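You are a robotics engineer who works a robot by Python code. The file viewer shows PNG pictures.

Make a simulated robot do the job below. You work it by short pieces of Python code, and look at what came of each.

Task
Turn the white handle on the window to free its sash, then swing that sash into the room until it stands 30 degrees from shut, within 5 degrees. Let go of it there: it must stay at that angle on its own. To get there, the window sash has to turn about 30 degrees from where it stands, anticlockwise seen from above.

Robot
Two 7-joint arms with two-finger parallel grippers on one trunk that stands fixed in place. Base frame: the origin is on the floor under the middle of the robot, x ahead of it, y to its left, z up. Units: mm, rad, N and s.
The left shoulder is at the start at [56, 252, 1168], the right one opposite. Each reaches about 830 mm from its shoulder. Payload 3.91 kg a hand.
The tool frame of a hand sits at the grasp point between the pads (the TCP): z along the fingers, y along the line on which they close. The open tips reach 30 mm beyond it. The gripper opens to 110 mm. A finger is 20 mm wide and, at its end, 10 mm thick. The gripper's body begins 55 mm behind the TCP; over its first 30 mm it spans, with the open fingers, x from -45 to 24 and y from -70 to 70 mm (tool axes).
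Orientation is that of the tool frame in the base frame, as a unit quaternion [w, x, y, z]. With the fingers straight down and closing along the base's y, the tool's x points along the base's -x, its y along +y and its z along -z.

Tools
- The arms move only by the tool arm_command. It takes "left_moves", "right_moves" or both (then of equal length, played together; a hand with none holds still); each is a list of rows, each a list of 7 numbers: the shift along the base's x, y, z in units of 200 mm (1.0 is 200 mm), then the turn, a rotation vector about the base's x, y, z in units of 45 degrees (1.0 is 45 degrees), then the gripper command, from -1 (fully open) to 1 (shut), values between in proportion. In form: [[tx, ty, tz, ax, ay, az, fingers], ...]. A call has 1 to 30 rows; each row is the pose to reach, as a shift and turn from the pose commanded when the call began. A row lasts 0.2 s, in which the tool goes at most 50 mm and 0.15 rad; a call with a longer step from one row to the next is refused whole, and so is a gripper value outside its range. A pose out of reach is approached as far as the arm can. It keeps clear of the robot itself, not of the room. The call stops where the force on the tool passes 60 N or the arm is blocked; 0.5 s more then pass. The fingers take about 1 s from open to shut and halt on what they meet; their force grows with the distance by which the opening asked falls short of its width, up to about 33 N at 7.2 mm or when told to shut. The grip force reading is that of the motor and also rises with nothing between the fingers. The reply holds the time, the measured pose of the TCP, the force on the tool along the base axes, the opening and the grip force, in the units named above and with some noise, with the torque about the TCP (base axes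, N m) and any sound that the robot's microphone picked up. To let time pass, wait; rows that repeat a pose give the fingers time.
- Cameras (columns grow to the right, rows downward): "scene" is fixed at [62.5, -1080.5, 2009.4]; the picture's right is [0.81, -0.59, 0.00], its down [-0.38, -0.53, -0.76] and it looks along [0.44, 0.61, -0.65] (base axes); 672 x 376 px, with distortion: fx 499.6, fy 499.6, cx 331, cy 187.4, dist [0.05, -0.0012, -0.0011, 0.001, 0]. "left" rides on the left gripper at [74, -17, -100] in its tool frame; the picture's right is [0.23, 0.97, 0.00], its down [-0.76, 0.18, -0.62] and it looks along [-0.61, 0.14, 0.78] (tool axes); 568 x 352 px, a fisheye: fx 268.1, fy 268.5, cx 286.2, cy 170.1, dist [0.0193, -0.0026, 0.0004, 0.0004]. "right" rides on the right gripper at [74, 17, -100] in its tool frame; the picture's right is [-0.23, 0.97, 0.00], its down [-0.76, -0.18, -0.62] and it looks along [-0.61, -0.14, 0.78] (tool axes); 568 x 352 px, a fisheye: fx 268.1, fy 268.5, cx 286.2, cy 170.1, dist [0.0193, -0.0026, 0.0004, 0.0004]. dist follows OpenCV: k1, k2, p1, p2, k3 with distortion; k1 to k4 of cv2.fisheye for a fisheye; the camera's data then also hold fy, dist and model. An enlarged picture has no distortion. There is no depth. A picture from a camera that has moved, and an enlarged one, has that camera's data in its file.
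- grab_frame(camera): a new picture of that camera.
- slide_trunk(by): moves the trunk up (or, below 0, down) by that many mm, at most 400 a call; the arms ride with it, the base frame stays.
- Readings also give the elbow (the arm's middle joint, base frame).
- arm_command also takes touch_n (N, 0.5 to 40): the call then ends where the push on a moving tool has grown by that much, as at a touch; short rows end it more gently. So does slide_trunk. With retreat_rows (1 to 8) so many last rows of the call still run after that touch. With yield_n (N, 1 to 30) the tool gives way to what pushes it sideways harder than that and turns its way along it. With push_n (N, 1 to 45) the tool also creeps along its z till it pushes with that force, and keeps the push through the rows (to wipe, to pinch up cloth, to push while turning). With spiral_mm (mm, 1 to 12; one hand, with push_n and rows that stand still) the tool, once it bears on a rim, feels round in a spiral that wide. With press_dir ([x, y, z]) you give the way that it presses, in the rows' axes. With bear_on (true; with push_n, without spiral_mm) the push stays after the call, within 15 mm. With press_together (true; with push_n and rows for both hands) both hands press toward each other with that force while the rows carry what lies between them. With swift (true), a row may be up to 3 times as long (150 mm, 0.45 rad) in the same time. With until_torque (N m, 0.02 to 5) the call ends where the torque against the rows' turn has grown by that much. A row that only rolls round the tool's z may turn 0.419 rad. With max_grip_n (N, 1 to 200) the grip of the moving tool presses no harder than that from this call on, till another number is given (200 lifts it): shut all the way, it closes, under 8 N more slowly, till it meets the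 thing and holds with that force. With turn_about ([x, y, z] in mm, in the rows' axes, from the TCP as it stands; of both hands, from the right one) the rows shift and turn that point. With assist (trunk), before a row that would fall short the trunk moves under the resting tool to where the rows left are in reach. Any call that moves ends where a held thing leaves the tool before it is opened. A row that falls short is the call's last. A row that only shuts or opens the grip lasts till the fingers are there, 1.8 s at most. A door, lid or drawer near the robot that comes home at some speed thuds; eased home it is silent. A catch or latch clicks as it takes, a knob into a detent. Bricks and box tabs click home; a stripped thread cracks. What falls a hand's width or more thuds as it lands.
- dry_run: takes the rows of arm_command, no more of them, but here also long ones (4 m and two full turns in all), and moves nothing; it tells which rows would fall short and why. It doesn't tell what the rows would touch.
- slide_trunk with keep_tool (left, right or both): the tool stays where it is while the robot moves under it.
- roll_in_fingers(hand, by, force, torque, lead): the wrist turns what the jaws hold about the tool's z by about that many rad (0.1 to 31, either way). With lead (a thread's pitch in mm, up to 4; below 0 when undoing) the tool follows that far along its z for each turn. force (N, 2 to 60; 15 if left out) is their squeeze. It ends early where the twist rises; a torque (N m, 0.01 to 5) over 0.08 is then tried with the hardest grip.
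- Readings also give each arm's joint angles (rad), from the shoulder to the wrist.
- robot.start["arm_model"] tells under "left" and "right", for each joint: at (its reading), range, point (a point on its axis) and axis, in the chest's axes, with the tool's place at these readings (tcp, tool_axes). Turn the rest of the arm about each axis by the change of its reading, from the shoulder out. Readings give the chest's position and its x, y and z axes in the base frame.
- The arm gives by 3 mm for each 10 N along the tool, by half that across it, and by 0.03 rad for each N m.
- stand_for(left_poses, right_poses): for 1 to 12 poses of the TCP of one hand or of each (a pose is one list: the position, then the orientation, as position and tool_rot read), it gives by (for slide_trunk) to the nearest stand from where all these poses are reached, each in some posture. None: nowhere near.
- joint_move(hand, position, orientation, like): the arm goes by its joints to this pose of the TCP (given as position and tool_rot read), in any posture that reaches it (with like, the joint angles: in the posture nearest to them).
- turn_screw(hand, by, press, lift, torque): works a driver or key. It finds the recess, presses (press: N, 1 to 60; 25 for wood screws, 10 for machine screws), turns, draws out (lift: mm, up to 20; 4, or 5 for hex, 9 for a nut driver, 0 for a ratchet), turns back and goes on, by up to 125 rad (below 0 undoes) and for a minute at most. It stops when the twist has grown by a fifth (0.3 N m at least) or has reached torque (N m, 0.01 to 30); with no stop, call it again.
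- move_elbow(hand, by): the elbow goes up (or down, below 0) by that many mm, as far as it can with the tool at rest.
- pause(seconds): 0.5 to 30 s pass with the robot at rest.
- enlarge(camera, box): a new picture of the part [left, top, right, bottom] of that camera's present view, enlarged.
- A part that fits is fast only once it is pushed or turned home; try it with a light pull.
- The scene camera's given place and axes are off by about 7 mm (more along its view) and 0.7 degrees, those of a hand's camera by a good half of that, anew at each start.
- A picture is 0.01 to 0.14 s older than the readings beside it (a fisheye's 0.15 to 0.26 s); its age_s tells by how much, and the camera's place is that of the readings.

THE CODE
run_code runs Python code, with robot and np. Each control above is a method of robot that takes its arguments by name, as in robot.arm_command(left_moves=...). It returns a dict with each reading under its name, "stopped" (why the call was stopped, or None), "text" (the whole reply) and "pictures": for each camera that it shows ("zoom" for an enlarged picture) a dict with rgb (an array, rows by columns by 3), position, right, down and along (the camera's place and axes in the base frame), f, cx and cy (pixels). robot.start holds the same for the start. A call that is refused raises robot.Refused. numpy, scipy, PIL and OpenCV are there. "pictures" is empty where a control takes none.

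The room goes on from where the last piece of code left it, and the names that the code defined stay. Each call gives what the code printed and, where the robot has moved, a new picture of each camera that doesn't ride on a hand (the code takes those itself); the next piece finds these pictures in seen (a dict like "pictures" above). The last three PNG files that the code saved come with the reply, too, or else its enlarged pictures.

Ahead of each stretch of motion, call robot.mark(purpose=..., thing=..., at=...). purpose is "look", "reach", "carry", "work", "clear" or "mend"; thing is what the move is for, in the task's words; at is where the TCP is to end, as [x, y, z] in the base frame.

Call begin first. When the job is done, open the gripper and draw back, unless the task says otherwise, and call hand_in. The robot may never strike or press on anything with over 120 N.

Request:
begin()

```text
The code runs in /workdir/runs/start0.
time_s: 0.0
left_position: [383.8, 253.4, 1301.6]
left_tool_rot: [0.001, -0.001, 1.0, 0.001]
left_contact_force: [-0.1, 0.1, 0.3]
left_torque: [0.01, 0.01, 0.02]
left_finger_gap: 109.9
left_grip_force: 0.0
left_joint angles: [0.038, 2.41, 0.984, 1.73, 2.417, -1.773, 0.824]
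left_elbow: [166.8, 457.3, 1409.4]
right_position: [142.7, -513.2, 1323.9]
right_tool_rot: [0.0, 0.0, 1.0, 0.0]
right_contact_force: [0.4, -0.5, 0.1]
right_torque: [-0.02, 0.0, -0.01]
right_finger_gap: 110.1
right_grip_force: 0.1
right_joint angles: [2.566, 0.099, 0.766, 1.815, 0.747, 1.997, 0.789]
right_elbow: [318.0, -306.4, 1368.9]
trunk travel left (down, up): [-429.0, 86.0]
chest position: [37.9, -0.7, 1176.0]
chest axes: [[0.9161, 0.0, -0.4009], [0.0, 1.0, 0.0], [0.4009, 0.0, 0.9161]]
at 0 s; pictures: scene
```

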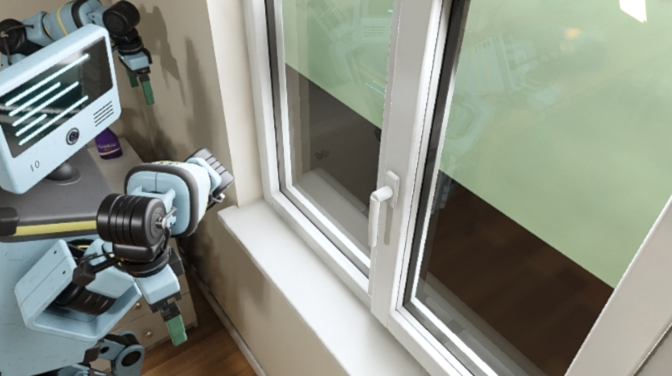

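```python
from PIL import Image
import cv2, json
print({k:v for k,v in robot.start.items() if k not in('pictures','text')})
def save(p,name,scale=2):
    im=Image.fromarray(p['rgb']); im=im.resize((int(im.width*scale),int(im.height*scale)),Image.LANCZOS); im.save(name)
P={}
for c in ['scene','left','right']:
    r=robot.grab_frame(camera=c)
    p=r['pictures'][c]; P[c]=p
    print({k:v for k,v in p.items() if k!='rgb'})
    save(p,c+'0.png')
```

```text
{'stopped': None, 'time_s': 0.0, 'left_position': [383.8, 253.4, 1301.6], 'left_tool_rot': [0.001, -0.001, 1.0, 0.001], 'left_contact_force': [-0.1, 0.1, 0.3], 'left_torque': [0.01, 0.01, 0.02], 'left_finger_gap': 109.9, 'left_grip_force': 0.0, 'left_joint angles': [0.038, 2.41, 0.984, 1.73, 2.417, -1.773, 0.824], 'left_elbow': [166.8, 457.3, 1409.4], 'right_position': [142.7, -513.2, 1323.9], 'right_tool_rot': [0.0, 0.0, 1.0, 0.0], 'right_contact_force': [0.4, -0.5, 0.1], 'right_torque': [-0.02, 0.0, -0.01], 'right_finger_gap': 110.1, 'right_grip_force': 0.1, 'right_joint angles': [2.566, 0.099, 0.766, 1.815, 0.747, 1.997, 0.789], 'right_elbow': [318.0, -306.4, 1368.9], 'trunk travel left (down, up)': [-429.0, 86.0], 'chest position': [37.9, -0.7, 1176.0], 'chest axes': [[0.9161, 0.0, -0.4009], [0.0, 1.0, 0.0], [0.4009, 0.0, 0.9161]], 'arm_model': {'left': {'at': [0.0391, 2.40978, 0.98402, 1.72892, 2.41728, -1.77378, 0.8231], 'range': [[-1.15192, 2.96706], [-0.40143, 2.56563], [-2.56563, 2.56563], [0.03491, 2.51327], [-2.86234, 2.86234], [-2.00713, 2.00713], [-3.00197, 3.00197]], 'point': [[20.0, 182.0, 0.0], [20.0, 252.0, 0.0], [17.1, 318.7, 74.2], [26.3, 455.8, 264.7], [80.0, 402.2, 334.0], [190.6, 252.5, 428.8], [212.7, 252.4, 378.4]], 'axis': [[0.0, -1.0, 0.0], [0.9992, 0.0, 0.0391], [0.0291, -0.6683, -0.7433], [0.8465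, 0.4119, -0.3372], [-0.5295, 0.7169, -0.4535], [-0.6705, -0.6812, -0.294], [-0.4023, 0.0008, 0.9155]], 'slides': [False, False, False, False, False, False, False], 'tcp': [267.0, 252.3, 254.8], 'tool_axes': [[-0.9155, -0.0016, -0.4023], [-0.0012, 1.0, -0.0014], [0.4023, -0.0008, -0.9155]]}, 'right': {'at': [2.56616, 0.10001, 0.76707, 1.81584, 0.74752, 1.99683, 0.78837], 'range': [[-1.15192, 2.96706], [-0.40143, 2.56563], [-2.56563, 2.56563], [0.03491, 2.51327], [-2.86234, 2.86234], [-2.00713, 2.00713], [-3.00197, 3.00197]], 'point': [[20.0, -182.0, 0.0], [20.0, -252.0, 0.0], [74.1, -262.0, 83.3], [181.0, -305.9, 287.8], [118.0, -377.3, 326.5], [-39.5, -512.2, 351.8], [-17.5, -512.2, 301.4]], 'axis': [[0.0, -1.0, 0.0], [0.8389, 0.0, -0.5443], [0.5415, -0.0998, 0.8347], [0.5431, -0.7164, -0.438], [-0.7539, -0.6457, 0.1213], [0.6496, -0.7051, 0.2843], [0.4009, -0.0001, -0.9161]], 'slides': [False, False, False, False, False, False, False], 'tcp': [36.6, -512.2, 177.7], 'tool_axes': [[-0.9161, 0.0001, -0.4009], [0.0001, 1.0, 0.0], [0.4009, -0.0001, -0.9161]]}}}
{'position': array([   62.5, -1080.5,  2009.4]), 'right': array([ 0.8099, -0.5866,  0.    ]), 'down': array([-0.3841, -0.5302, -0.7559]), 'along': array([ 0.4434,  0.6122, -0.6547]), 'f': 499.6, 'cx': 331.0, 'cy': 187.4, 'fy': 499.6, 'dist': array([ 0.05  , -0.0012, -0.0011,  0.001 ,  0.    ]), 'model': 'radial', 'age_s': 0.085}
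{'position': array([ 309.9,  234.6, 1402.2]), 'right': array([-0.2296,  0.9733, -0.001 ]), 'down': array([0.7595, 0.1798, 0.6251]), 'along': array([ 0.6086,  0.1428, -0.7805]), 'f': 268.1, 'cx': 286.2, 'cy': 170.1, 'fy': 268.5, 'dist': array([ 0.0193, -0.0026,  0.0004,  0.0004]), 'model': 'fisheye', 'age_s': 0.181}
{'position': array([  68.4, -495.3, 1423.4]), 'right': array([2.270e-01, 9.739e-01, 4.000e-04]), 'down': array([ 0.7618, -0.1779,  0.6229]), 'along': array([ 0.6067, -0.1411, -0.7822]), 'f': 268.1, 'cx': 286.2, 'cy': 170.1, 'fy': 268.5, 'dist': array([ 0.0193, -0.0026,  0.0004,  0.0004]), 'model': 'fisheye', 'age_s': 0.179}
at 0 s; pictures: scene0.png, left0.png, right0.png
```

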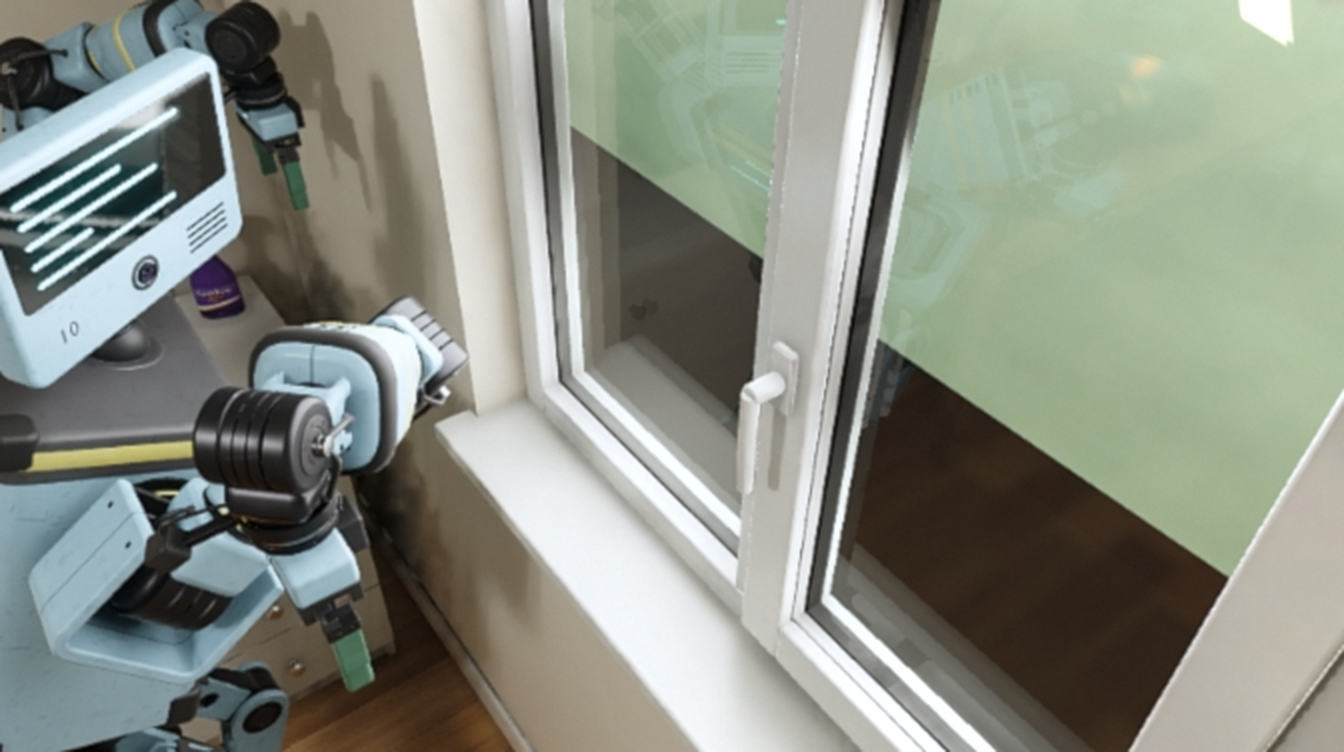

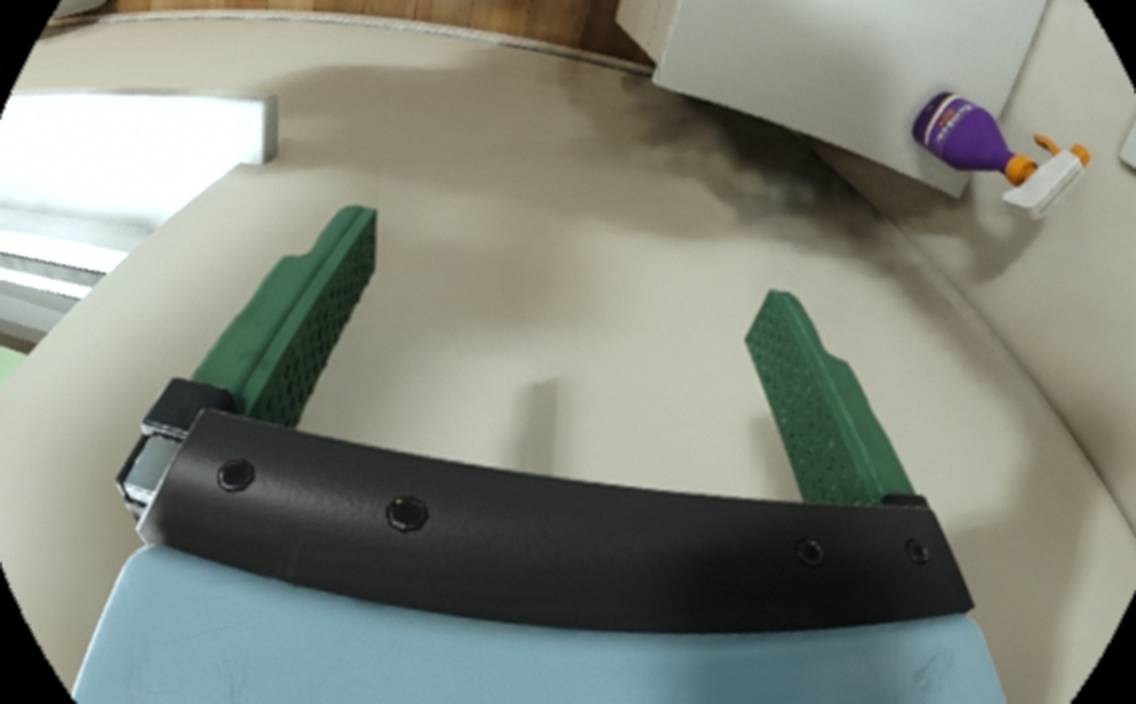

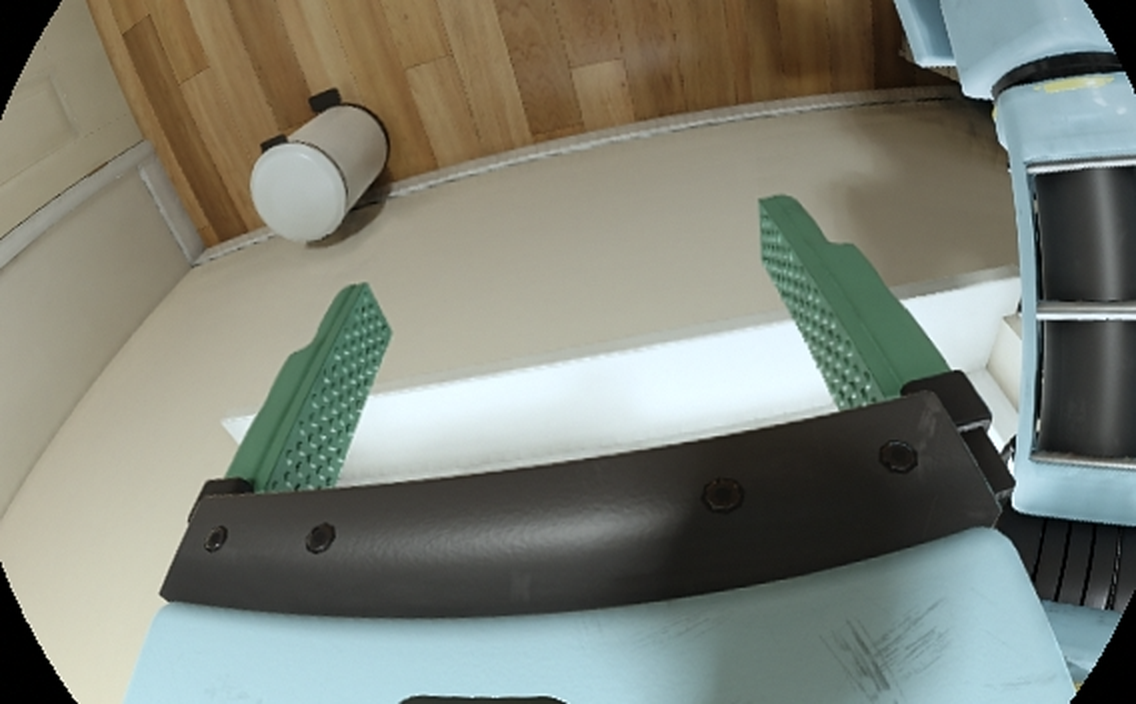

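```python
Z={}
for n,box in dict(h=[340,160,430,260],a=[200,140,350,280],b=[330,230,500,376]).items():
    r=robot.enlarge(camera='scene',box=box); p=r['pictures']['zoom']; Z[n]=p
    print(p['rgb'].shape,{k:v for k,v in p.items() if k!='rgb'})
    save(p,'z'+n+'.png',1.5)
```

```text
(378, 672, 3) {'position': array([   62.5, -1080.5,  2009.4]), 'right': array([ 0.8099, -0.5866,  0.    ]), 'down': array([-0.3841, -0.5302, -0.7559]), 'along': array([ 0.4434,  0.6122, -0.6547]), 'f': 1887.9, 'cx': 132.4, 'cy': 103.4, 'age_s': 0.085}
(378, 672, 3) {'position': array([   62.5, -1080.5,  2009.4]), 'right': array([ 0.8099, -0.5866,  0.    ]), 'down': array([-0.3841, -0.5302, -0.7559]), 'along': array([ 0.4434,  0.6122, -0.6547]), 'f': 1349.1, 'cx': 486.7, 'cy': 127.8, 'age_s': 0.085}
(378, 672, 3) {'position': array([   62.5, -1080.5,  2009.4]), 'right': array([ 0.8099, -0.5866,  0.    ]), 'down': array([-0.3841, -0.5302, -0.7559]), 'along': array([ 0.4434,  0.6122, -0.6547]), 'f': 1299.9, 'cx': 118.9, 'cy': -110.4, 'age_s': 0.085}
at 0 s; pictures: zh.png, za.png, zb.png
```

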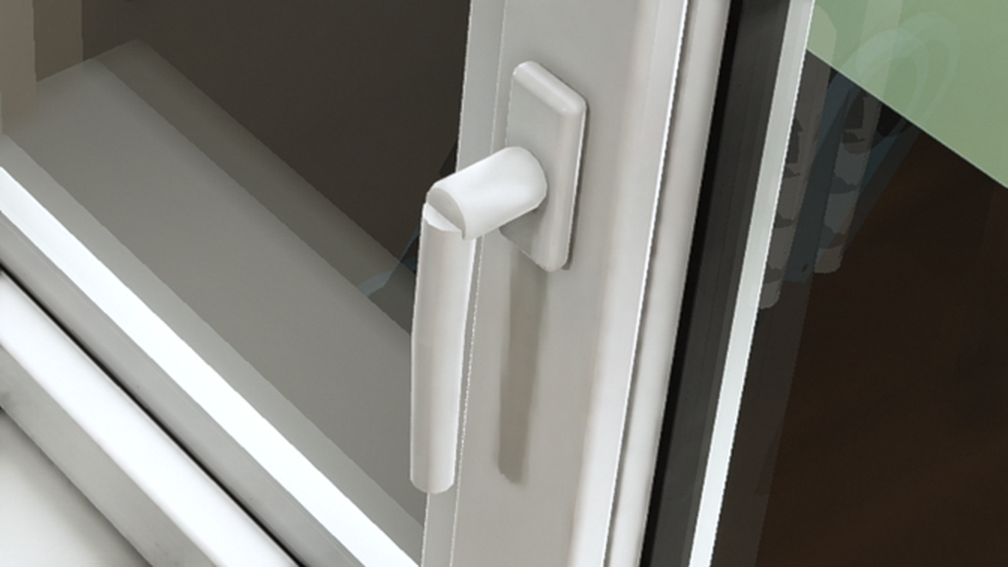

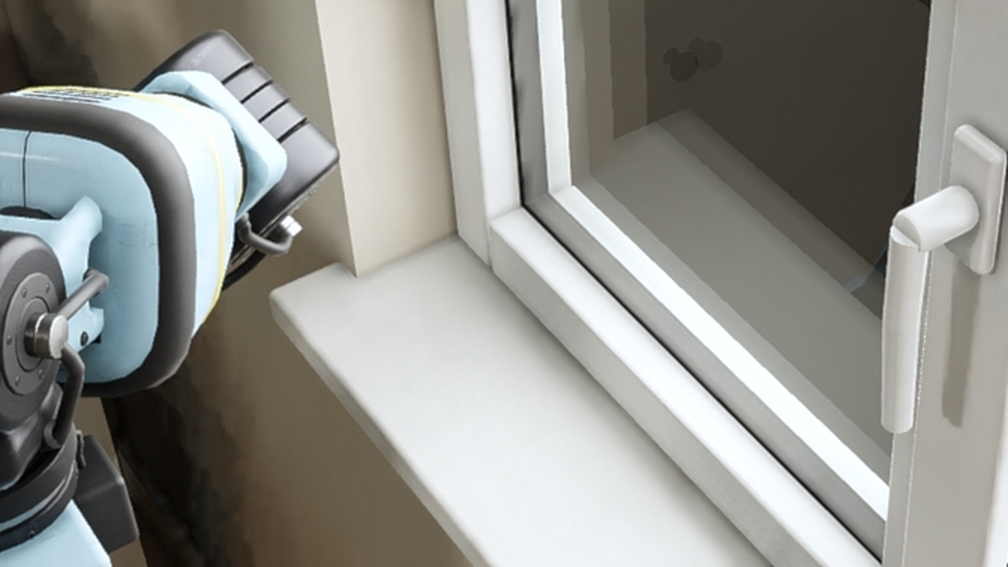

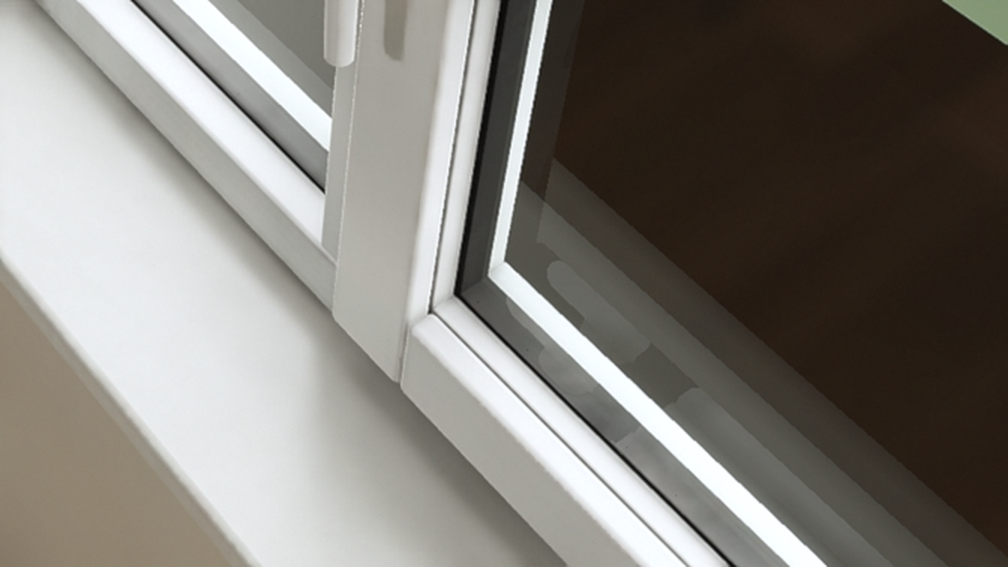

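```python
for n,(c,box) in dict(l=('left',[40,20,180,130]),r=('right',[440,110,540,230]),r2=('right',[80,180,200,260])).items():
    r=robot.enlarge(camera=c,box=box); p=r['pictures']['zoom']; Z[n]=p
    print(p['rgb'].shape,{k:v for k,v in p.items() if k!='rgb'})
    save(p,'z'+n+'.png',2)
```

```text
(568, 568, 3) {'position': array([ 309.9,  234.6, 1402.2]), 'right': array([-0.2296,  0.9733, -0.001 ]), 'down': array([0.7595, 0.1798, 0.6251]), 'along': array([ 0.6086,  0.1428, -0.7805]), 'f': 523.3, 'cx': 787.5, 'cy': 565.1, 'age_s': 0.181}
(568, 568, 3) {'position': array([  68.4, -495.3, 1423.4]), 'right': array([2.270e-01, 9.739e-01, 4.000e-04]), 'down': array([ 0.7618, -0.1779,  0.6229]), 'along': array([ 0.6067, -0.1411, -0.7822]), 'f': 766.4, 'cx': -491.8, 'cy': 284.2, 'age_s': 0.179}
(568, 568, 3) {'position': array([  68.4, -495.3, 1423.4]), 'right': array([2.270e-01, 9.739e-01, 4.000e-04]), 'down': array([ 0.7618, -0.1779,  0.6229]), 'along': array([ 0.6067, -0.1411, -0.7822]), 'f': 850.9, 'cx': 850.8, 'cy': 82.4, 'age_s': 0.179}
at 0 s; pictures: zl.png, zr.png, zr2.png
```

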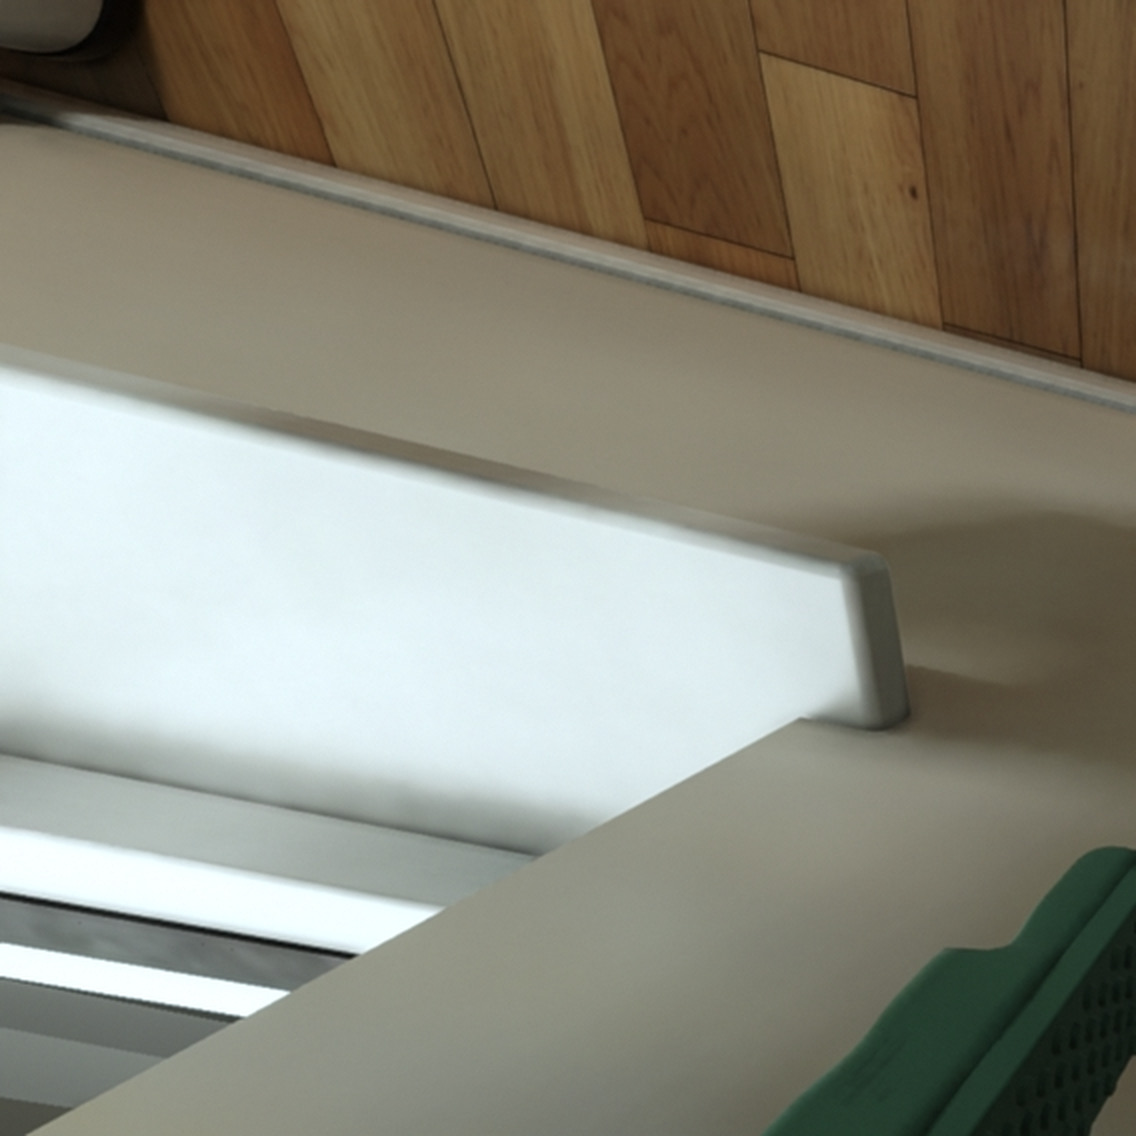

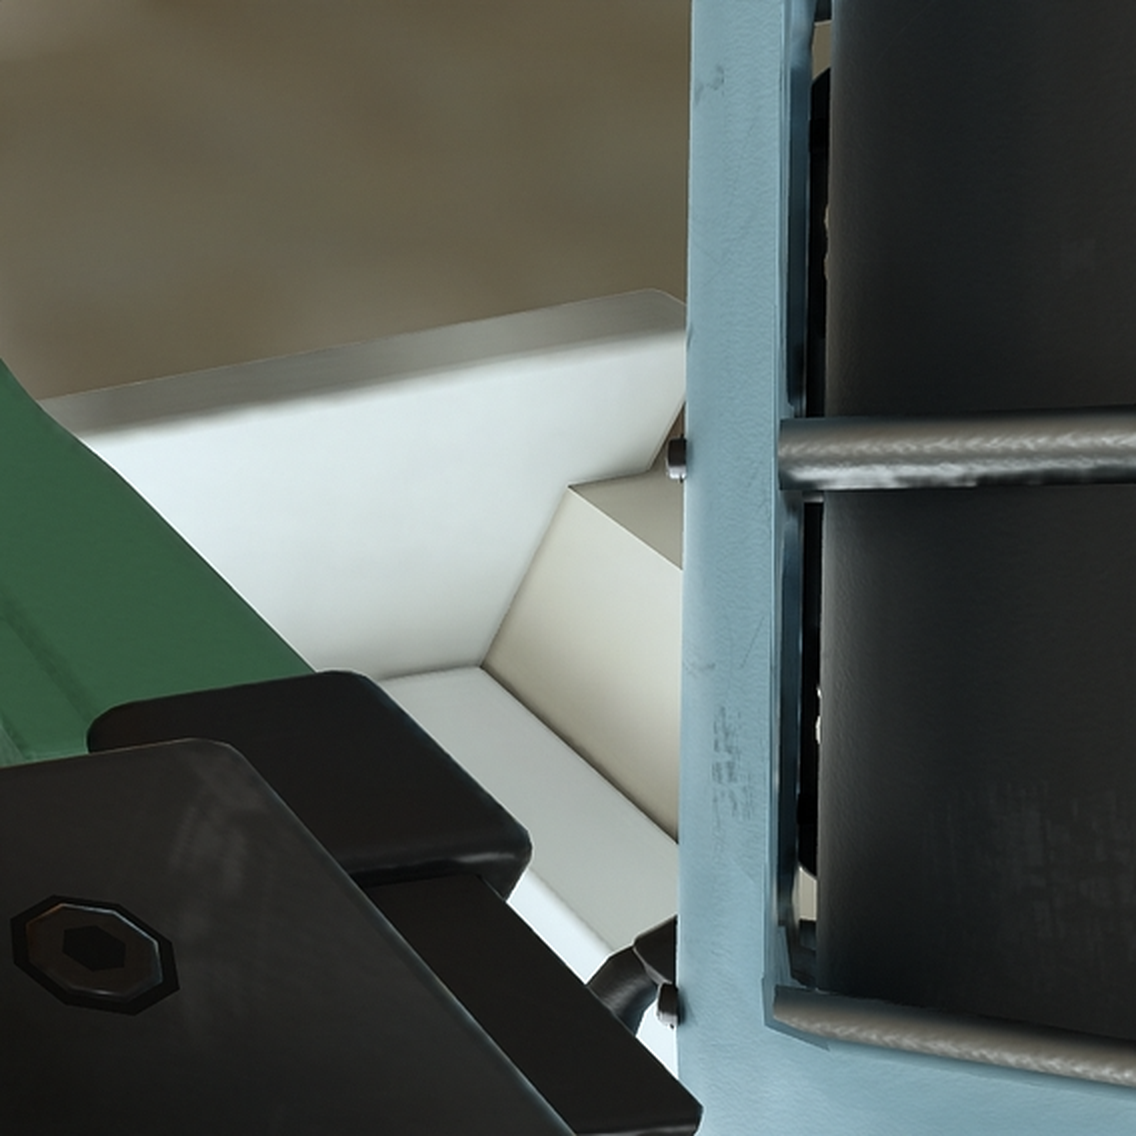

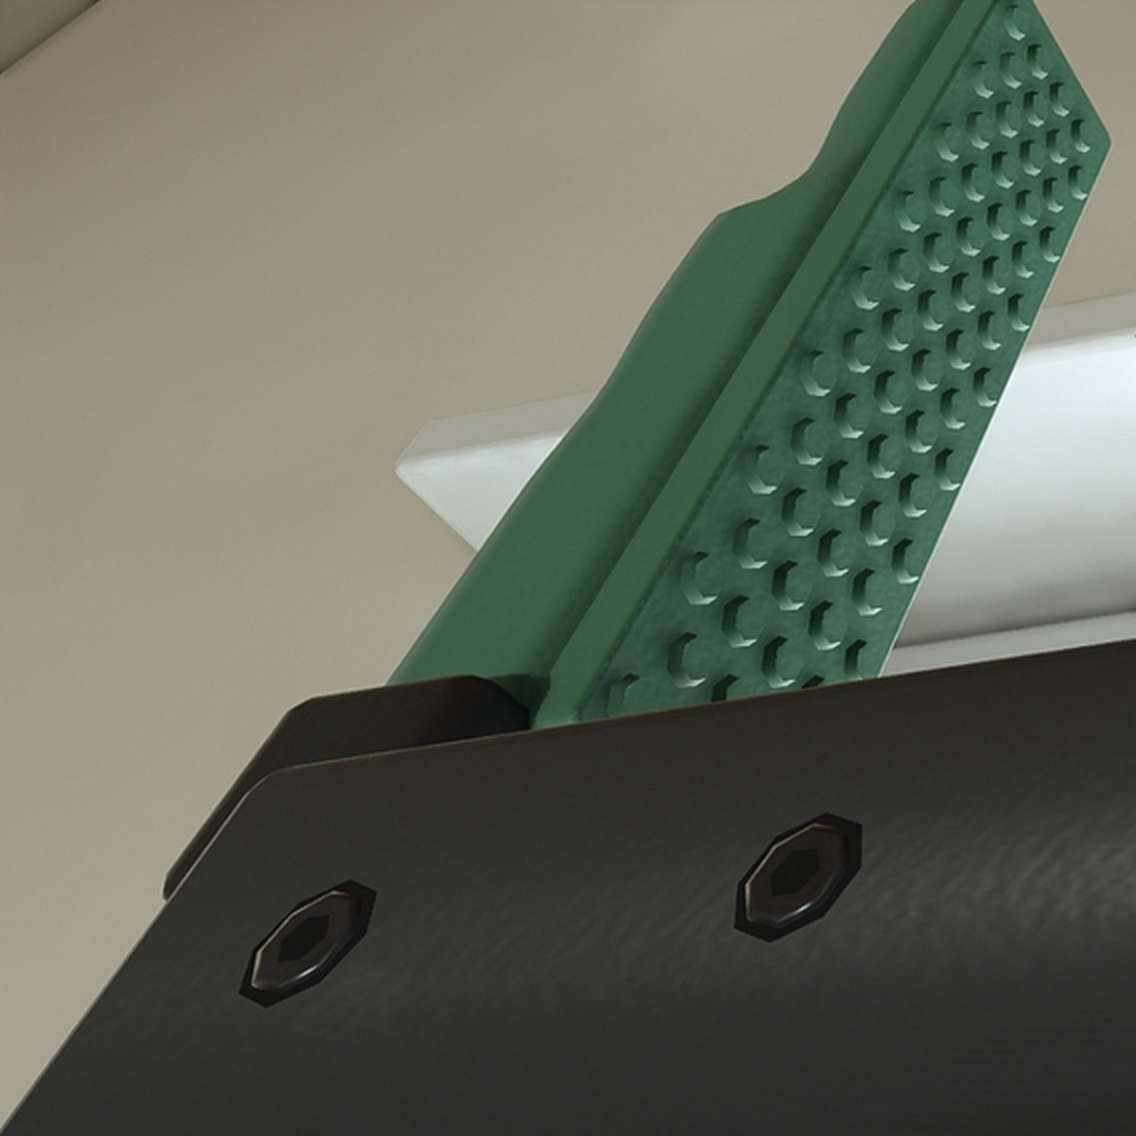

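```python
from scipy.spatial.transform import Rotation as Rot
np.set_printoptions(precision=2,suppress=True)
def ray(p,u,v,s=1):
    u=(u+.5)/s-.5; v=(v+.5)/s-.5
    K=np.array([[p['f'],0,p['cx']],[0,p.get('fy',p['f']),p['cy']],[0,0,1.]])
    pt=np.array([[[u,v]]],float)
    m=p.get('model')
    if m=='fisheye': x,y=cv2.fisheye.undistortPoints(pt,K,np.array(p['dist'],float))[0,0]
    elif m=='radial': x,y=cv2.undistortPoints(pt,K,np.array(p['dist'],float))[0,0]
    else: x,y=(u-p['cx'])/p['f'],(v-p['cy'])/p['f']
    d=x*p['right']+y*p['down']+p['along']; return np.array(p['position'],float),d/np.linalg.norm(d)
def tri(*rs):
    A=np.zeros((3,3));b=np.zeros(3)
    for o,d in rs:
        M=np.eye(3)-np.outer(d,d);A+=M;b+=M@o
    X=np.linalg.solve(A,b)
    return X,[round(float(np.linalg.norm(np.cross(X-o,d))),1) for o,d in rs]
def hit(r,ax,val):
    o,d=r; return o+d*(val-o[ax])/d[ax]
def proj(p,X,s=1):
    X=np.atleast_2d(np.array(X,float))-p['position']
    c=np.stack([X@p['right'],X@p['down'],X@p['along']],1)
    K=np.array([[p['f'],0,p['cx']],[0,p.get('fy',p['f']),p['cy']],[0,0,1.]])
    m=p.get('model')
    if m=='fisheye': uv=cv2.fisheye.projectPoints(c[None],np.zeros(3),np.zeros(3),K,np.array(p['dist'],float))[0][0]
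    elif m=='radial': uv=cv2.projectPoints(c,np.zeros(3),np.zeros(3),K,np.array(p['dist'],float))[0][:,0]
    else: uv=c[:,:2]/c[:,2:]*p['f']+[p['cx'],p['cy']]
    return (uv+.5)*s-.5
A,e=tri(ray(Z['a'],357,278,1.5),ray(Z['l'],801,718,2),ray(Z['r'],569,486,2));print('wall corner',A,e)
B,e=tri(ray(Z['a'],458,234,1.5),ray(Z['r'],481,666,2));print('frame corner',B,e)
zs=A[2]
print('sill right',hit(ray(Z['r2'],397,467,2),2,zs))
print('sill left',hit(ray(Z['l'],850,570,2),2,zs),hit(ray(Z['a'],271,293,1.5),2,zs))
print('sill front',hit(ray(Z['b'],245,566,1.5),2,zs))
print('frame bottom',hit(ray(Z['a'],458,234,1.5),2,zs),hit(ray(Z['a'],772,566,1.5),2,zs),hit(ray(Z['b'],330,312,1.5),2,zs),hit(ray(Z['l'],0,754,2),2,zs),hit(ray(Z['l'],535,857,2),2,zs))
print('r2 frame',hit(ray(Z['r2'],900,645,2),2,zs),hit(ray(Z['r2'],1130,612,2),2,zs))
```

```text
wall corner [494.53 -30.88 980.98] [15.1, 11.0, 4.8]
frame corner [ 547.43  -68.99 1014.46] [1.5, 1.5]
sill right [  442.09 -1100.6    980.98]
sill left [446.26  -2.79 980.98] [419.54 -12.85 980.98]
sill front [ 420.84 -649.33  980.98]
frame bottom [563.27 -37.19 980.98] [ 566.2  -430.49  980.98] [ 567.37 -545.5   980.98] [ 595.55 -347.34  980.98] [ 595.   -154.85  980.98]
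r2 frame [ 589.3  -969.41  980.98] [ 590.55 -863.63  980.98]
at 0 s; pictures: none, as the robot has not moved
```

```python
for n,(c,box) in dict(fr=('scene',[130,290,230,355]),fl=('scene',[95,55,195,115]),hs=('scene',[500,190,672,376])).items():
    r=robot.enlarge(camera=c,box=box); p=r['pictures']['zoom']; Z[n]=p
    save(p,'z'+n+'.png',2)
for n,t in (('fr',[142.7,-513.2,1323.9]),('fl',[383.8,253.4,1301.6])):
    for dy in (-65,-55,55,65):
        print(n,dy,proj(Z[n],[np.array(t)+[dx,dy,-30] for dx in (-10,10)],2).ravel())
```

```text
fr -65 [703.79 599.75 838.13 525.46]
fr -55 [674.68 548.3  808.33 475.12]
fr 55 [381.19  29.57 507.65 -32.9 ]
fr 65 [356.72 -13.68 482.56 -75.29]
fl -65 [777.82 599.51 864.27 571.79]
fl -55 [761.18 580.34 847.37 552.87]
fl 55 [587.33 380.06 670.64 355.04]
fl 65 [572.31 362.76 655.36 337.94]
at 0 s; pictures: zfr.png, zfl.png, zhs.png
```

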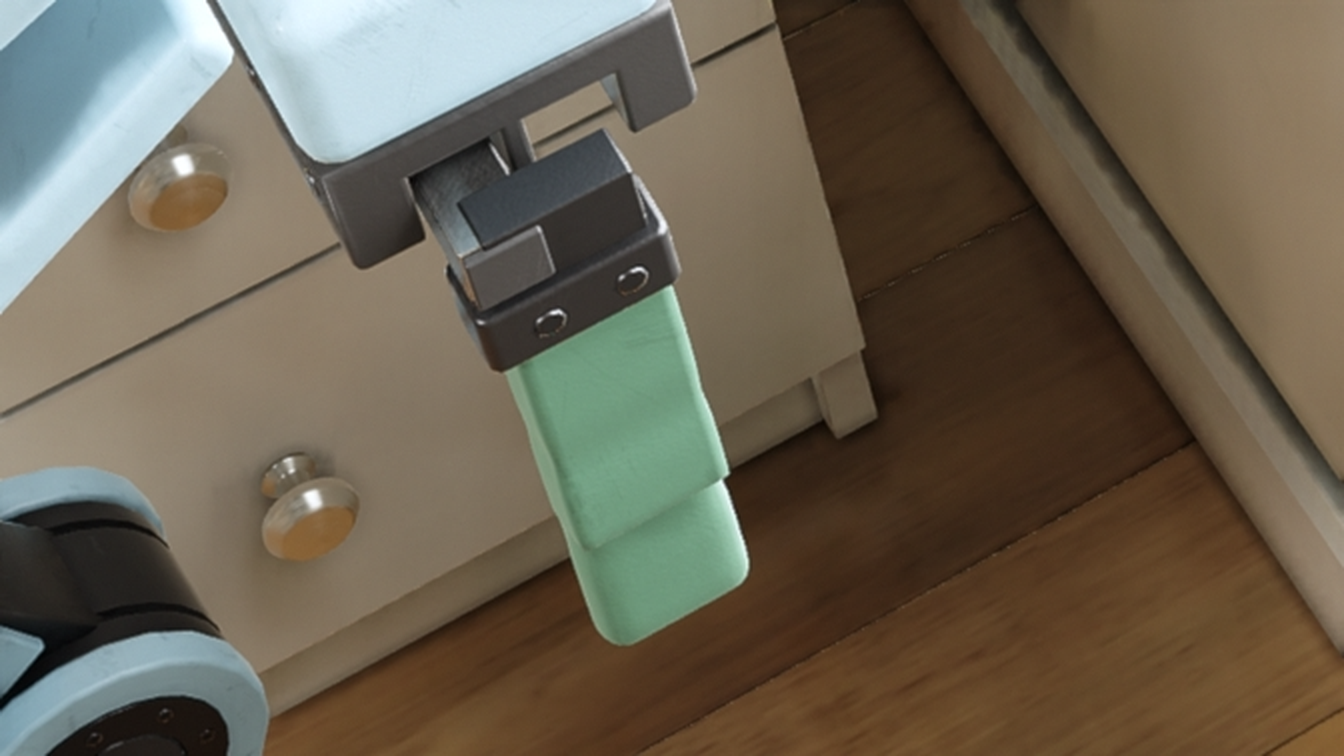

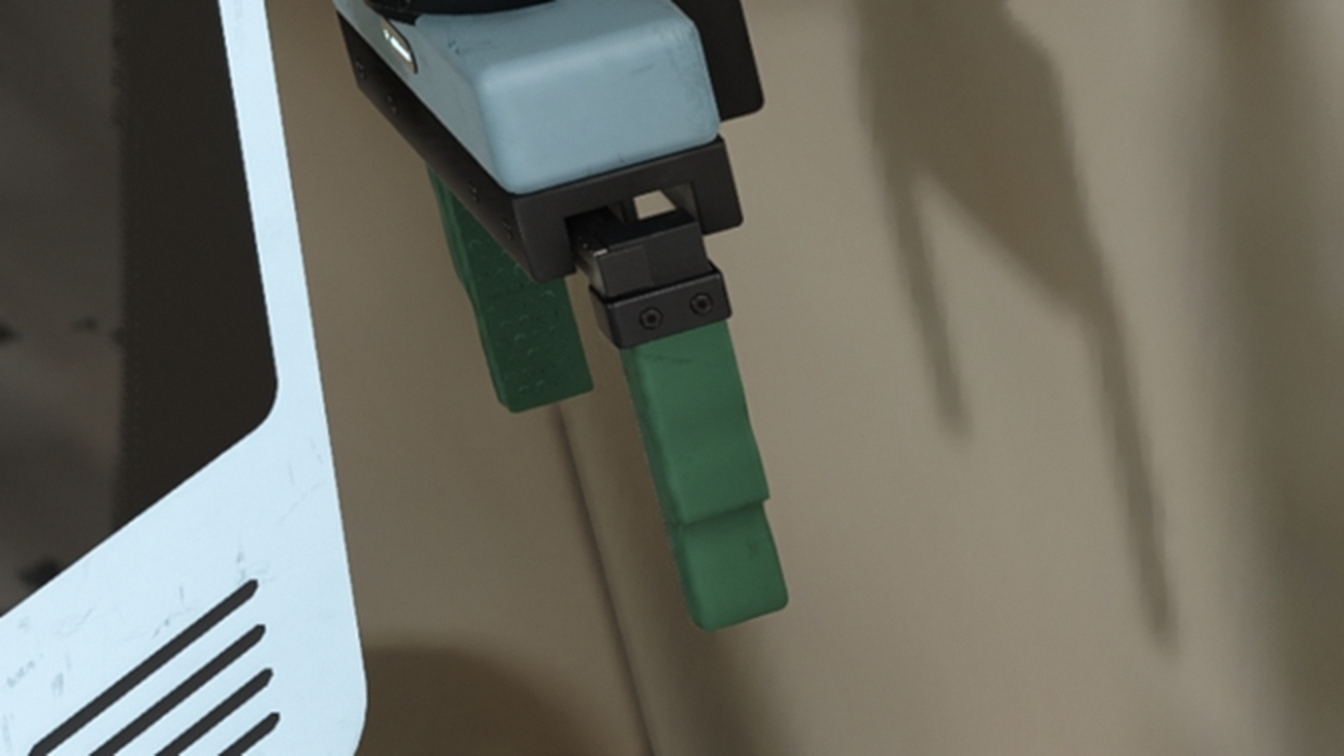

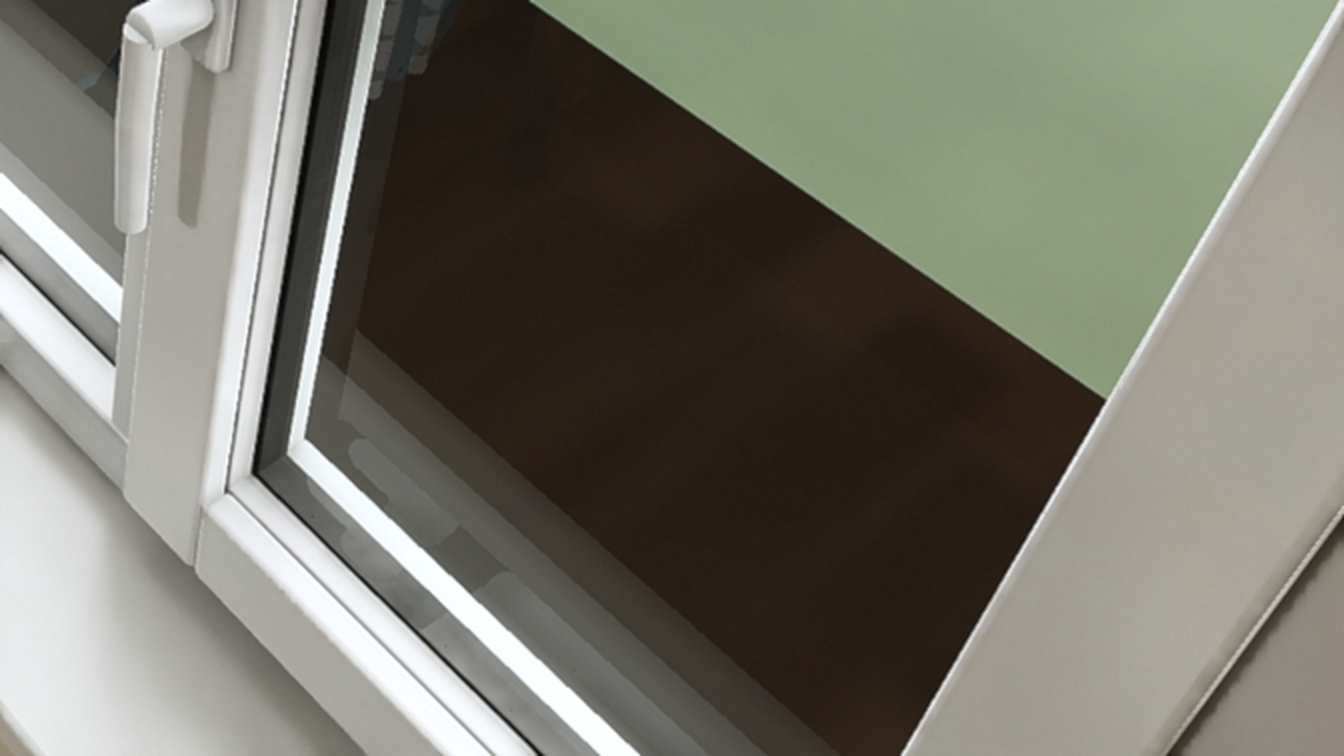

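```python
from scipy.optimize import least_squares
def adj(p,q):
    R=Rot.from_rotvec(np.radians(q[3:6])); o=dict(p)
    o['position']=p['position']+q[:3]
    for k in('right','down','along'): o[k]=R.apply(p[k])
    return o
def angerr(r,X):
    o,d=r; v=X-o; v/=np.linalg.norm(v); return np.cross(v,d)*1000  # mrad
def lineerr(r,X,dirn):
    o,d=r; n=np.cross(X-o,dirn); n/=np.linalg.norm(n); return [1000*n@d]
def res(x):
    qs,ql,qr=x[0:6],x[6:12],x[12:18]
    xw,yl,zs,xf,yaw,xs=x[18:24]
    ex=np.array([np.cos(yaw),np.sin(yaw),0]);ey=np.array([-np.sin(yaw),np.cos(yaw),0]);ez=np.array([0,0,1.])
    S=lambda n,u,v,s:ray(adj(Z[n],qs),u,v,s)
    L=lambda n,u,v,s:ray(adj(Z[n],ql),u,v,s)
    Rr=lambda n,u,v,s:ray(adj(Z[n],qr),u,v,s)
    A=np.array([xw,yl,zs]);B=A+ex*(xf-xw);C=A+ex*(xs-xw)
    o=[qs[:3]/5,qs[3:]/.5,ql[:3]/3,ql[3:]/.3,qr[:3]/3,qr[3:]/.3]
    o+=[angerr(S('fr',684,616,2),np.array([142.7,-513.2-63,1293.9]))/1.5]
    o+=[angerr(S('fl',553,402,2),np.array([383.8,253.4+55,1271.6]))/1]
    o+=[angerr(S('fl',745,621,2),np.array([383.8,253.4-63,1271.6]))/1]
    o+=[angerr(S('a',357,278,1.5),A),angerr(L('l',801,718,2),A),angerr(Rr('r',569,486,2),A)]
    o+=[angerr(S('a',458,234,1.5),B),angerr(Rr('r',481,666,2),B)]
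    for r in [S('a',772,566,1.5),S('b',330,312,1.5),S('b',567,566,1.5),L('l',0,754,2),L('l',535,857,2),Rr('r2',900,645,2),Rr('r2',1130,612,2)]:
        o+=[np.array(lineerr(r,B,ey))/1.5]
    o+=[lineerr(S('a',315,0,1.5),A,ez),lineerr(L('l',28,1135,2),A,ez),lineerr(S('a',433,0,1.5),B,ez)]
    o+=[lineerr(ray(adj(P['scene'],qs),413,0,2),A,ez)]
    for r in [S('a',271,293,1.5),S('b',245,566,1.5),L('l',850,570,2),Rr('r2',397,467,2)]:
        o+=[np.array(lineerr(r,C,ey))/4]
    return np.concatenate(o)
x0=np.r_[np.zeros(18),495,-30,980,585,0,440]
sol=least_squares(res,x0);x=sol.x
print(x[:6],x[6:12],x[12:18],x[18:],np.degrees(x[22]));print(sol.fun)
qs=x[:6].copy();qr=x[12:18].copy()
S=lambda n,u,v,s:ray(adj(Z[n],qs),u,v,s)
xf=x[21]
for dx in (15,20,25):
    print('--',dx)
    print('sash corner bl',hit(S('b',333,318,1.5),0,xf-dx),hit(S('b',399,383,1.5),0,xf-dx))
    print('hinge stile',hit(S('hs',1112,402,2),0,xf-dx),hit(S('hs',908,752,2),0,xf-dx),hit(S('hs',1180,752,2),0,xf-dx),hit(S('hs',1340,515,2),0,xf-dx))
    print('rose',hit(S('h',585,100,1.5),0,xf-dx),hit(S('h',567,265,1.5),0,xf-dx))
    print('neck base',hit(S('h',523,178,1.5),0,xf-dx-10))
    for k in (45,50,55):print('neck tip',hit(S('h',446,210,1.5),0,xf-dx-k),'end',hit(S('h',431,483,1.5),0,xf-dx-k))
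```

```text
[ 2.3   2.06  1.46 -0.05 -0.64 -0.33] [-2.69 -0.41 -1.21  0.03  0.27 -0.17] [ 0.02  0.2  -0.58  0.09  0.07 -0.04] [500.07 -31.11 980.57 587.39  -0.   440.22] -0.00769251891631811
[ 0.46  0.41  0.29 -0.09 -1.28 -0.67 -0.9  -0.14 -0.4   0.11  0.91 -0.58
  0.01  0.07 -0.19  0.29  0.23 -0.14 -0.24 -0.09 -0.09  0.43 -0.05  0.1
 -0.03 -0.11 -0.21  0.08 -0.2  -0.17  0.03 -0.09  0.07  0.07  0.24  0.32
 -0.41  0.38  0.18 -0.11 -0.18 -0.31 -0.02  0.25 -0.26  0.05  0.12 -0.32
  0.49  0.25  0.03 -0.52 -0.05  0.18 -0.2   0.05 -0.05]
-- 15
sash corner bl [ 572.39 -562.47 1008.43] [ 572.39 -623.24 1013.02]
hinge stile [ 572.39 -973.66 1523.2 ] [ 572.39 -974.76 1323.58] [  572.39 -1038.95  1417.09] [  572.39 -1035.2   1537.47]
rose [ 572.39 -600.01 1447.83] [ 572.39 -601.32 1378.37]
neck base [ 562.39 -586.67 1411.05]
neck tip [ 527.39 -589.07 1417.08] end [ 527.39 -593.61 1295.12]
neck tip [ 522.39 -594.35 1423.5 ] end [ 522.39 -598.85 1302.85]
neck tip [ 517.39 -599.64 1429.92] end [ 517.39 -604.09 1310.59]
-- 20
sash corner bl [ 567.39 -567.55 1018.31] [ 567.39 -627.73 1022.85]
hinge stile [ 567.39 -974.69 1528.01] [ 567.39 -975.78 1330.35] [  567.39 -1039.34  1422.94] [  567.39 -1035.63  1542.13]
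rose [ 567.39 -604.72 1453.37] [ 567.39 -606.02 1384.6 ]
neck base [ 557.39 -591.61 1417.07]
neck tip [ 522.39 -594.35 1423.5 ] end [ 522.39 -598.85 1302.85]
neck tip [ 517.39 -599.64 1429.92] end [ 517.39 -604.09 1310.59]
neck tip [ 512.39 -604.93 1436.33] end [ 512.39 -609.33 1318.32]
-- 25
sash corner bl [ 562.39 -572.63 1028.18] [ 562.39 -632.21 1032.68]
hinge stile [ 562.39 -975.73 1532.81] [ 562.39 -976.81 1337.12] [  562.39 -1039.73  1428.79] [  562.39 -1036.05  1546.79]
rose [ 562.39 -609.43 1458.92] [ 562.39 -610.72 1390.83]
neck base [ 552.39 -596.55 1423.1 ]
neck tip [ 517.39 -599.64 1429.92] end [ 517.39 -604.09 1310.59]
neck tip [ 512.39 -604.93 1436.33] end [ 512.39 -609.33 1318.32]
neck tip [ 507.39 -610.22 1442.75] end [ 507.39 -614.57 1326.06]
at 0 s; pictures: none, as the robot has not moved
```

```python
def q2R(q): return Rot.from_quat([q[1],q[2],q[3],q[0]])
def R2q(R): q=R.as_quat(); return [float(q[3]),float(q[0]),float(q[1]),float(q[2])]
def row(p0,R0,p,R,g): return [float(v) for v in np.r_[(np.array(p)-p0)/200,(R*R0.inv()).as_rotvec()/(np.pi/4),g]]
def gcmd(gap): return 1-2*gap/110
p0=np.array(robot.start['right_position']);R0=q2R(robot.start['right_tool_rot'])
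def plan(pitch,flip,r=70,ax=np.array([522,-595,1422.]),H=np.array([565,-1037,0.]),sgn=-1):
    Rg=Rot.from_euler('y',-(90-pitch),degrees=True)*R0
    if flip: Rg=Rg*Rot.from_euler('z',180,degrees=True)
    pg=ax+[0,0,-r]
    out=[(pg-Rg.apply([0,0,100]),Rg),(pg,Rg)]
    for a in (30,60,90):
        T=Rot.from_euler('x',sgn*a,degrees=True);out.append((ax+T.apply(pg-ax),T*Rg))
    p1,R1=out[-1]
    for a in (10,20,30):
        T=Rot.from_euler('z',a,degrees=True);out.append((H+T.apply(p1-H),T*R1))
    p2,R2=out[-1]; out.append((p2-R2.apply([0,0,90]),R2))
    return out
for pitch in (0,20,30):
    pl=plan(pitch,False)
    print(pitch,pl[-2][0],robot.dry_run(right_moves=[row(p0,R0,p,R,0) for p,R in pl])['text'])
    print(robot.stand_for(right_poses=[list(map(float,p))+R2q(R) for p,R in pl])['text'])
```

```text
0 [ 341.76 -736.34 1422.  ] right hand would fall short: row 8, 9 (row 8: joint 1, 6 at its end (1 is at the shoulder); short by 29.0 mm and 0.07 rad; no clear posture reaches the last pose from here; it does with the tool turned by [0.192, -0.314, -0.367] rad about the base axes; with assist the robot looks for a place from which the rows are in reach)
by: None
20 [ 341.76 -736.34 1422.  ] right hand would fall short: row 9 (row 9: joint 1, 6 at its end (1 is at the shoulder); short by 63.0 mm and 0.0 rad; another posture of the arm reaches the last pose; with assist the robot looks for a place from which the rows are in reach)
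by: 0.0
30 [ 341.76 -736.34 1422.  ] right hand would fall short: row 9 (row 9: joint 1, 6 at its end (1 is at the shoulder); short by 25.0 mm and 0.0 rad; another posture of the arm reaches the last pose; with assist the robot looks for a place from which the rows are in reach)
by: 0.0
at 0 s; pictures: scene
```

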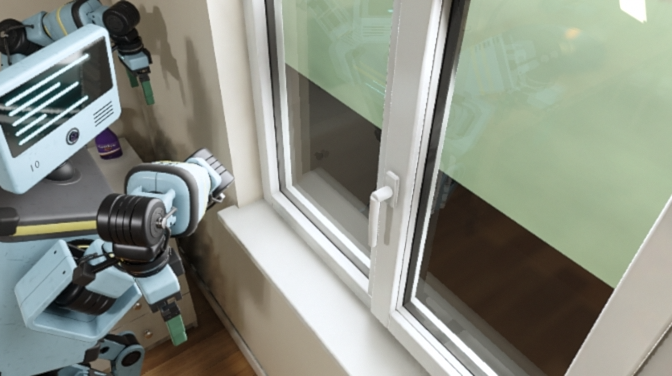

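```python
M=robot.start['arm_model']['right']
AT=np.array(M['at']);RG=np.array(M['range']);PT=np.array(M['point']);AX=np.array(M['axis']);AX/=np.linalg.norm(AX,axis=1)[:,None]
cp=np.array(robot.start['chest position']);CA=np.array(robot.start['chest axes']).T
def fk(q,cp=cp,CA=CA):
    R=np.eye(3);t=np.zeros(3);pts=[]
    for i in range(7):
        pts.append(cp+CA@(R@PT[i]+t))
        Ri=Rot.from_rotvec(AX[i]*(q[i]-AT[i])).as_matrix()
        t=R@(PT[i]-Ri@PT[i])+t;R=R@Ri
    return cp+CA@(R@np.array(M['tcp'])+t),Rot.from_matrix(CA@R@np.array(M['tool_axes']).T),np.array(pts)
print(fk(AT)[0],R2q(fk(AT)[1]));print(fk(AT)[2])
def ik(p,R,q0,cp=cp,w=.02):
    def f(q):
        a,b,_=fk(q,cp);return np.r_[(a-p)/100,(b*R.inv()).as_rotvec()*3,w*(q-q0)]
    s=least_squares(f,np.clip(q0,RG[:,0]+1e-3,RG[:,1]-1e-3),bounds=(RG[:,0],RG[:,1]));return s.x,np.linalg.norm(s.fun[:6])*100
def sim(pl,q=AT,p=p0,R=R0,cp=cp,n=6):
    for p1,R1 in pl:
        for s in np.linspace(0,1,n+1)[1:]:
            q,e=ik(p+(p1-p)*s,Rot.from_rotvec((R1*R.inv()).as_rotvec()*s)*R,q,cp)
        p,R=p1,R1
        print(p,q,'elbow',fk(q,cp)[2][3].round(),'err %.1f'%e)
for pitch,dz in((25,0),(25,80)):
    print(pitch,dz);sim(plan(pitch,False),p=p0+[0,0,dz],cp=cp+[0,0,dz])
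```

```text
[ 142.67 -512.9  1324.12] [6.440386428600995e-10, 4.790345734672928e-05, 0.9999999982393172, -3.502319992735556e-05]
[[  56.22 -182.7  1167.98]
 [  56.22 -252.7  1167.98]
 [ 139.18 -262.7  1222.6 ]
 [ 319.09 -306.6  1367.09]
 [ 276.89 -378.   1427.8 ]
 [ 142.75 -512.9  1514.12]
 [ 142.7  -512.9  1459.13]]
25 0
[ 431.37 -595.   1394.26] [2.82 0.03 1.41 1.54 1.87 1.72 1.62] elbow [ 274. -292. 1418.] err 0.0
[ 522. -595. 1352.] [2.69 0.03 1.54 1.43 2.   1.56 1.68] elbow [ 308. -293. 1383.] err 0.0
[ 522.   -630.   1361.38] [2.6  0.02 1.43 1.45 2.13 1.42 1.25] elbow [ 325. -290. 1362.] err 0.0
[ 522.   -655.62 1387.  ] [2.51 0.03 1.33 1.48 2.33 1.31 0.8 ] elbow [ 340. -290. 1340.] err 0.0
[ 522. -665. 1422.] [2.41 0.04 1.23 1.49 2.61 1.26 0.34] elbow [ 354. -296. 1314.] err 0.0
[ 458.06 -678.12 1422.  ] [2.51 0.17 1.24 1.53 2.62 1.58 0.22] elbow [ 330. -337. 1340.] err 0.0
[ 397.36 -702.14 1422.  ] [2.63 0.36 1.23 1.42 2.59 1.84 0.16] elbow [ 291. -395. 1359.] err 0.0
[ 341.76 -736.34 1422.  ] [2.78 0.59 1.2  1.16 2.57 2.   0.15] elbow [ 232. -460. 1362.] err 0.0
[ 252.1  -744.18 1422.  ] [2.97 0.63 1.16 1.16 2.38 2.01 0.06] elbow [ 186. -472. 1384.] err 30.2
25 80
[ 431.37 -595.   1394.26] [2.7  0.02 1.46 1.74 1.97 1.75 1.43] elbow [ 304. -290. 1469.] err 0.0
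[ 522. -595. 1352.] [2.57 0.01 1.6  1.61 2.11 1.57 1.51] elbow [ 333. -287. 1432.] err 0.0
[ 522.   -630.   1361.38] [ 2.46 -0.    1.49  1.63  2.27  1.45  1.09] elbow [ 350. -282. 1404.] err 0.0
[ 522.   -655.62 1387.  ] [2.35 0.   1.39 1.65 2.51 1.37 0.68] elbow [ 365. -283. 1373.] err 0.0
[ 522. -665. 1422.] [2.23 0.02 1.28 1.66 2.8  1.33 0.26] elbow [ 376. -289. 1337.] err 0.0
[ 458.06 -678.12 1422.  ] [2.31 0.17 1.29 1.7  2.81 1.68 0.17] elbow [ 359. -339. 1360.] err 0.0
[ 397.36 -702.14 1422.  ] [2.4  0.38 1.28 1.59 2.79 1.97 0.12] elbow [ 325. -403. 1377.] err 0.0
[ 341.76 -736.34 1422.  ] [ 2.78  0.57  1.41  1.35  2.37  2.01 -0.14] elbow [ 237. -457. 1441.] err 0.0
[ 252.1  -744.18 1422.  ] [ 2.97  0.62  1.34  1.36  2.18  2.01 -0.23] elbow [ 191. -471. 1462.] err 29.7
at 0 s; pictures: none, as the robot has not moved
```

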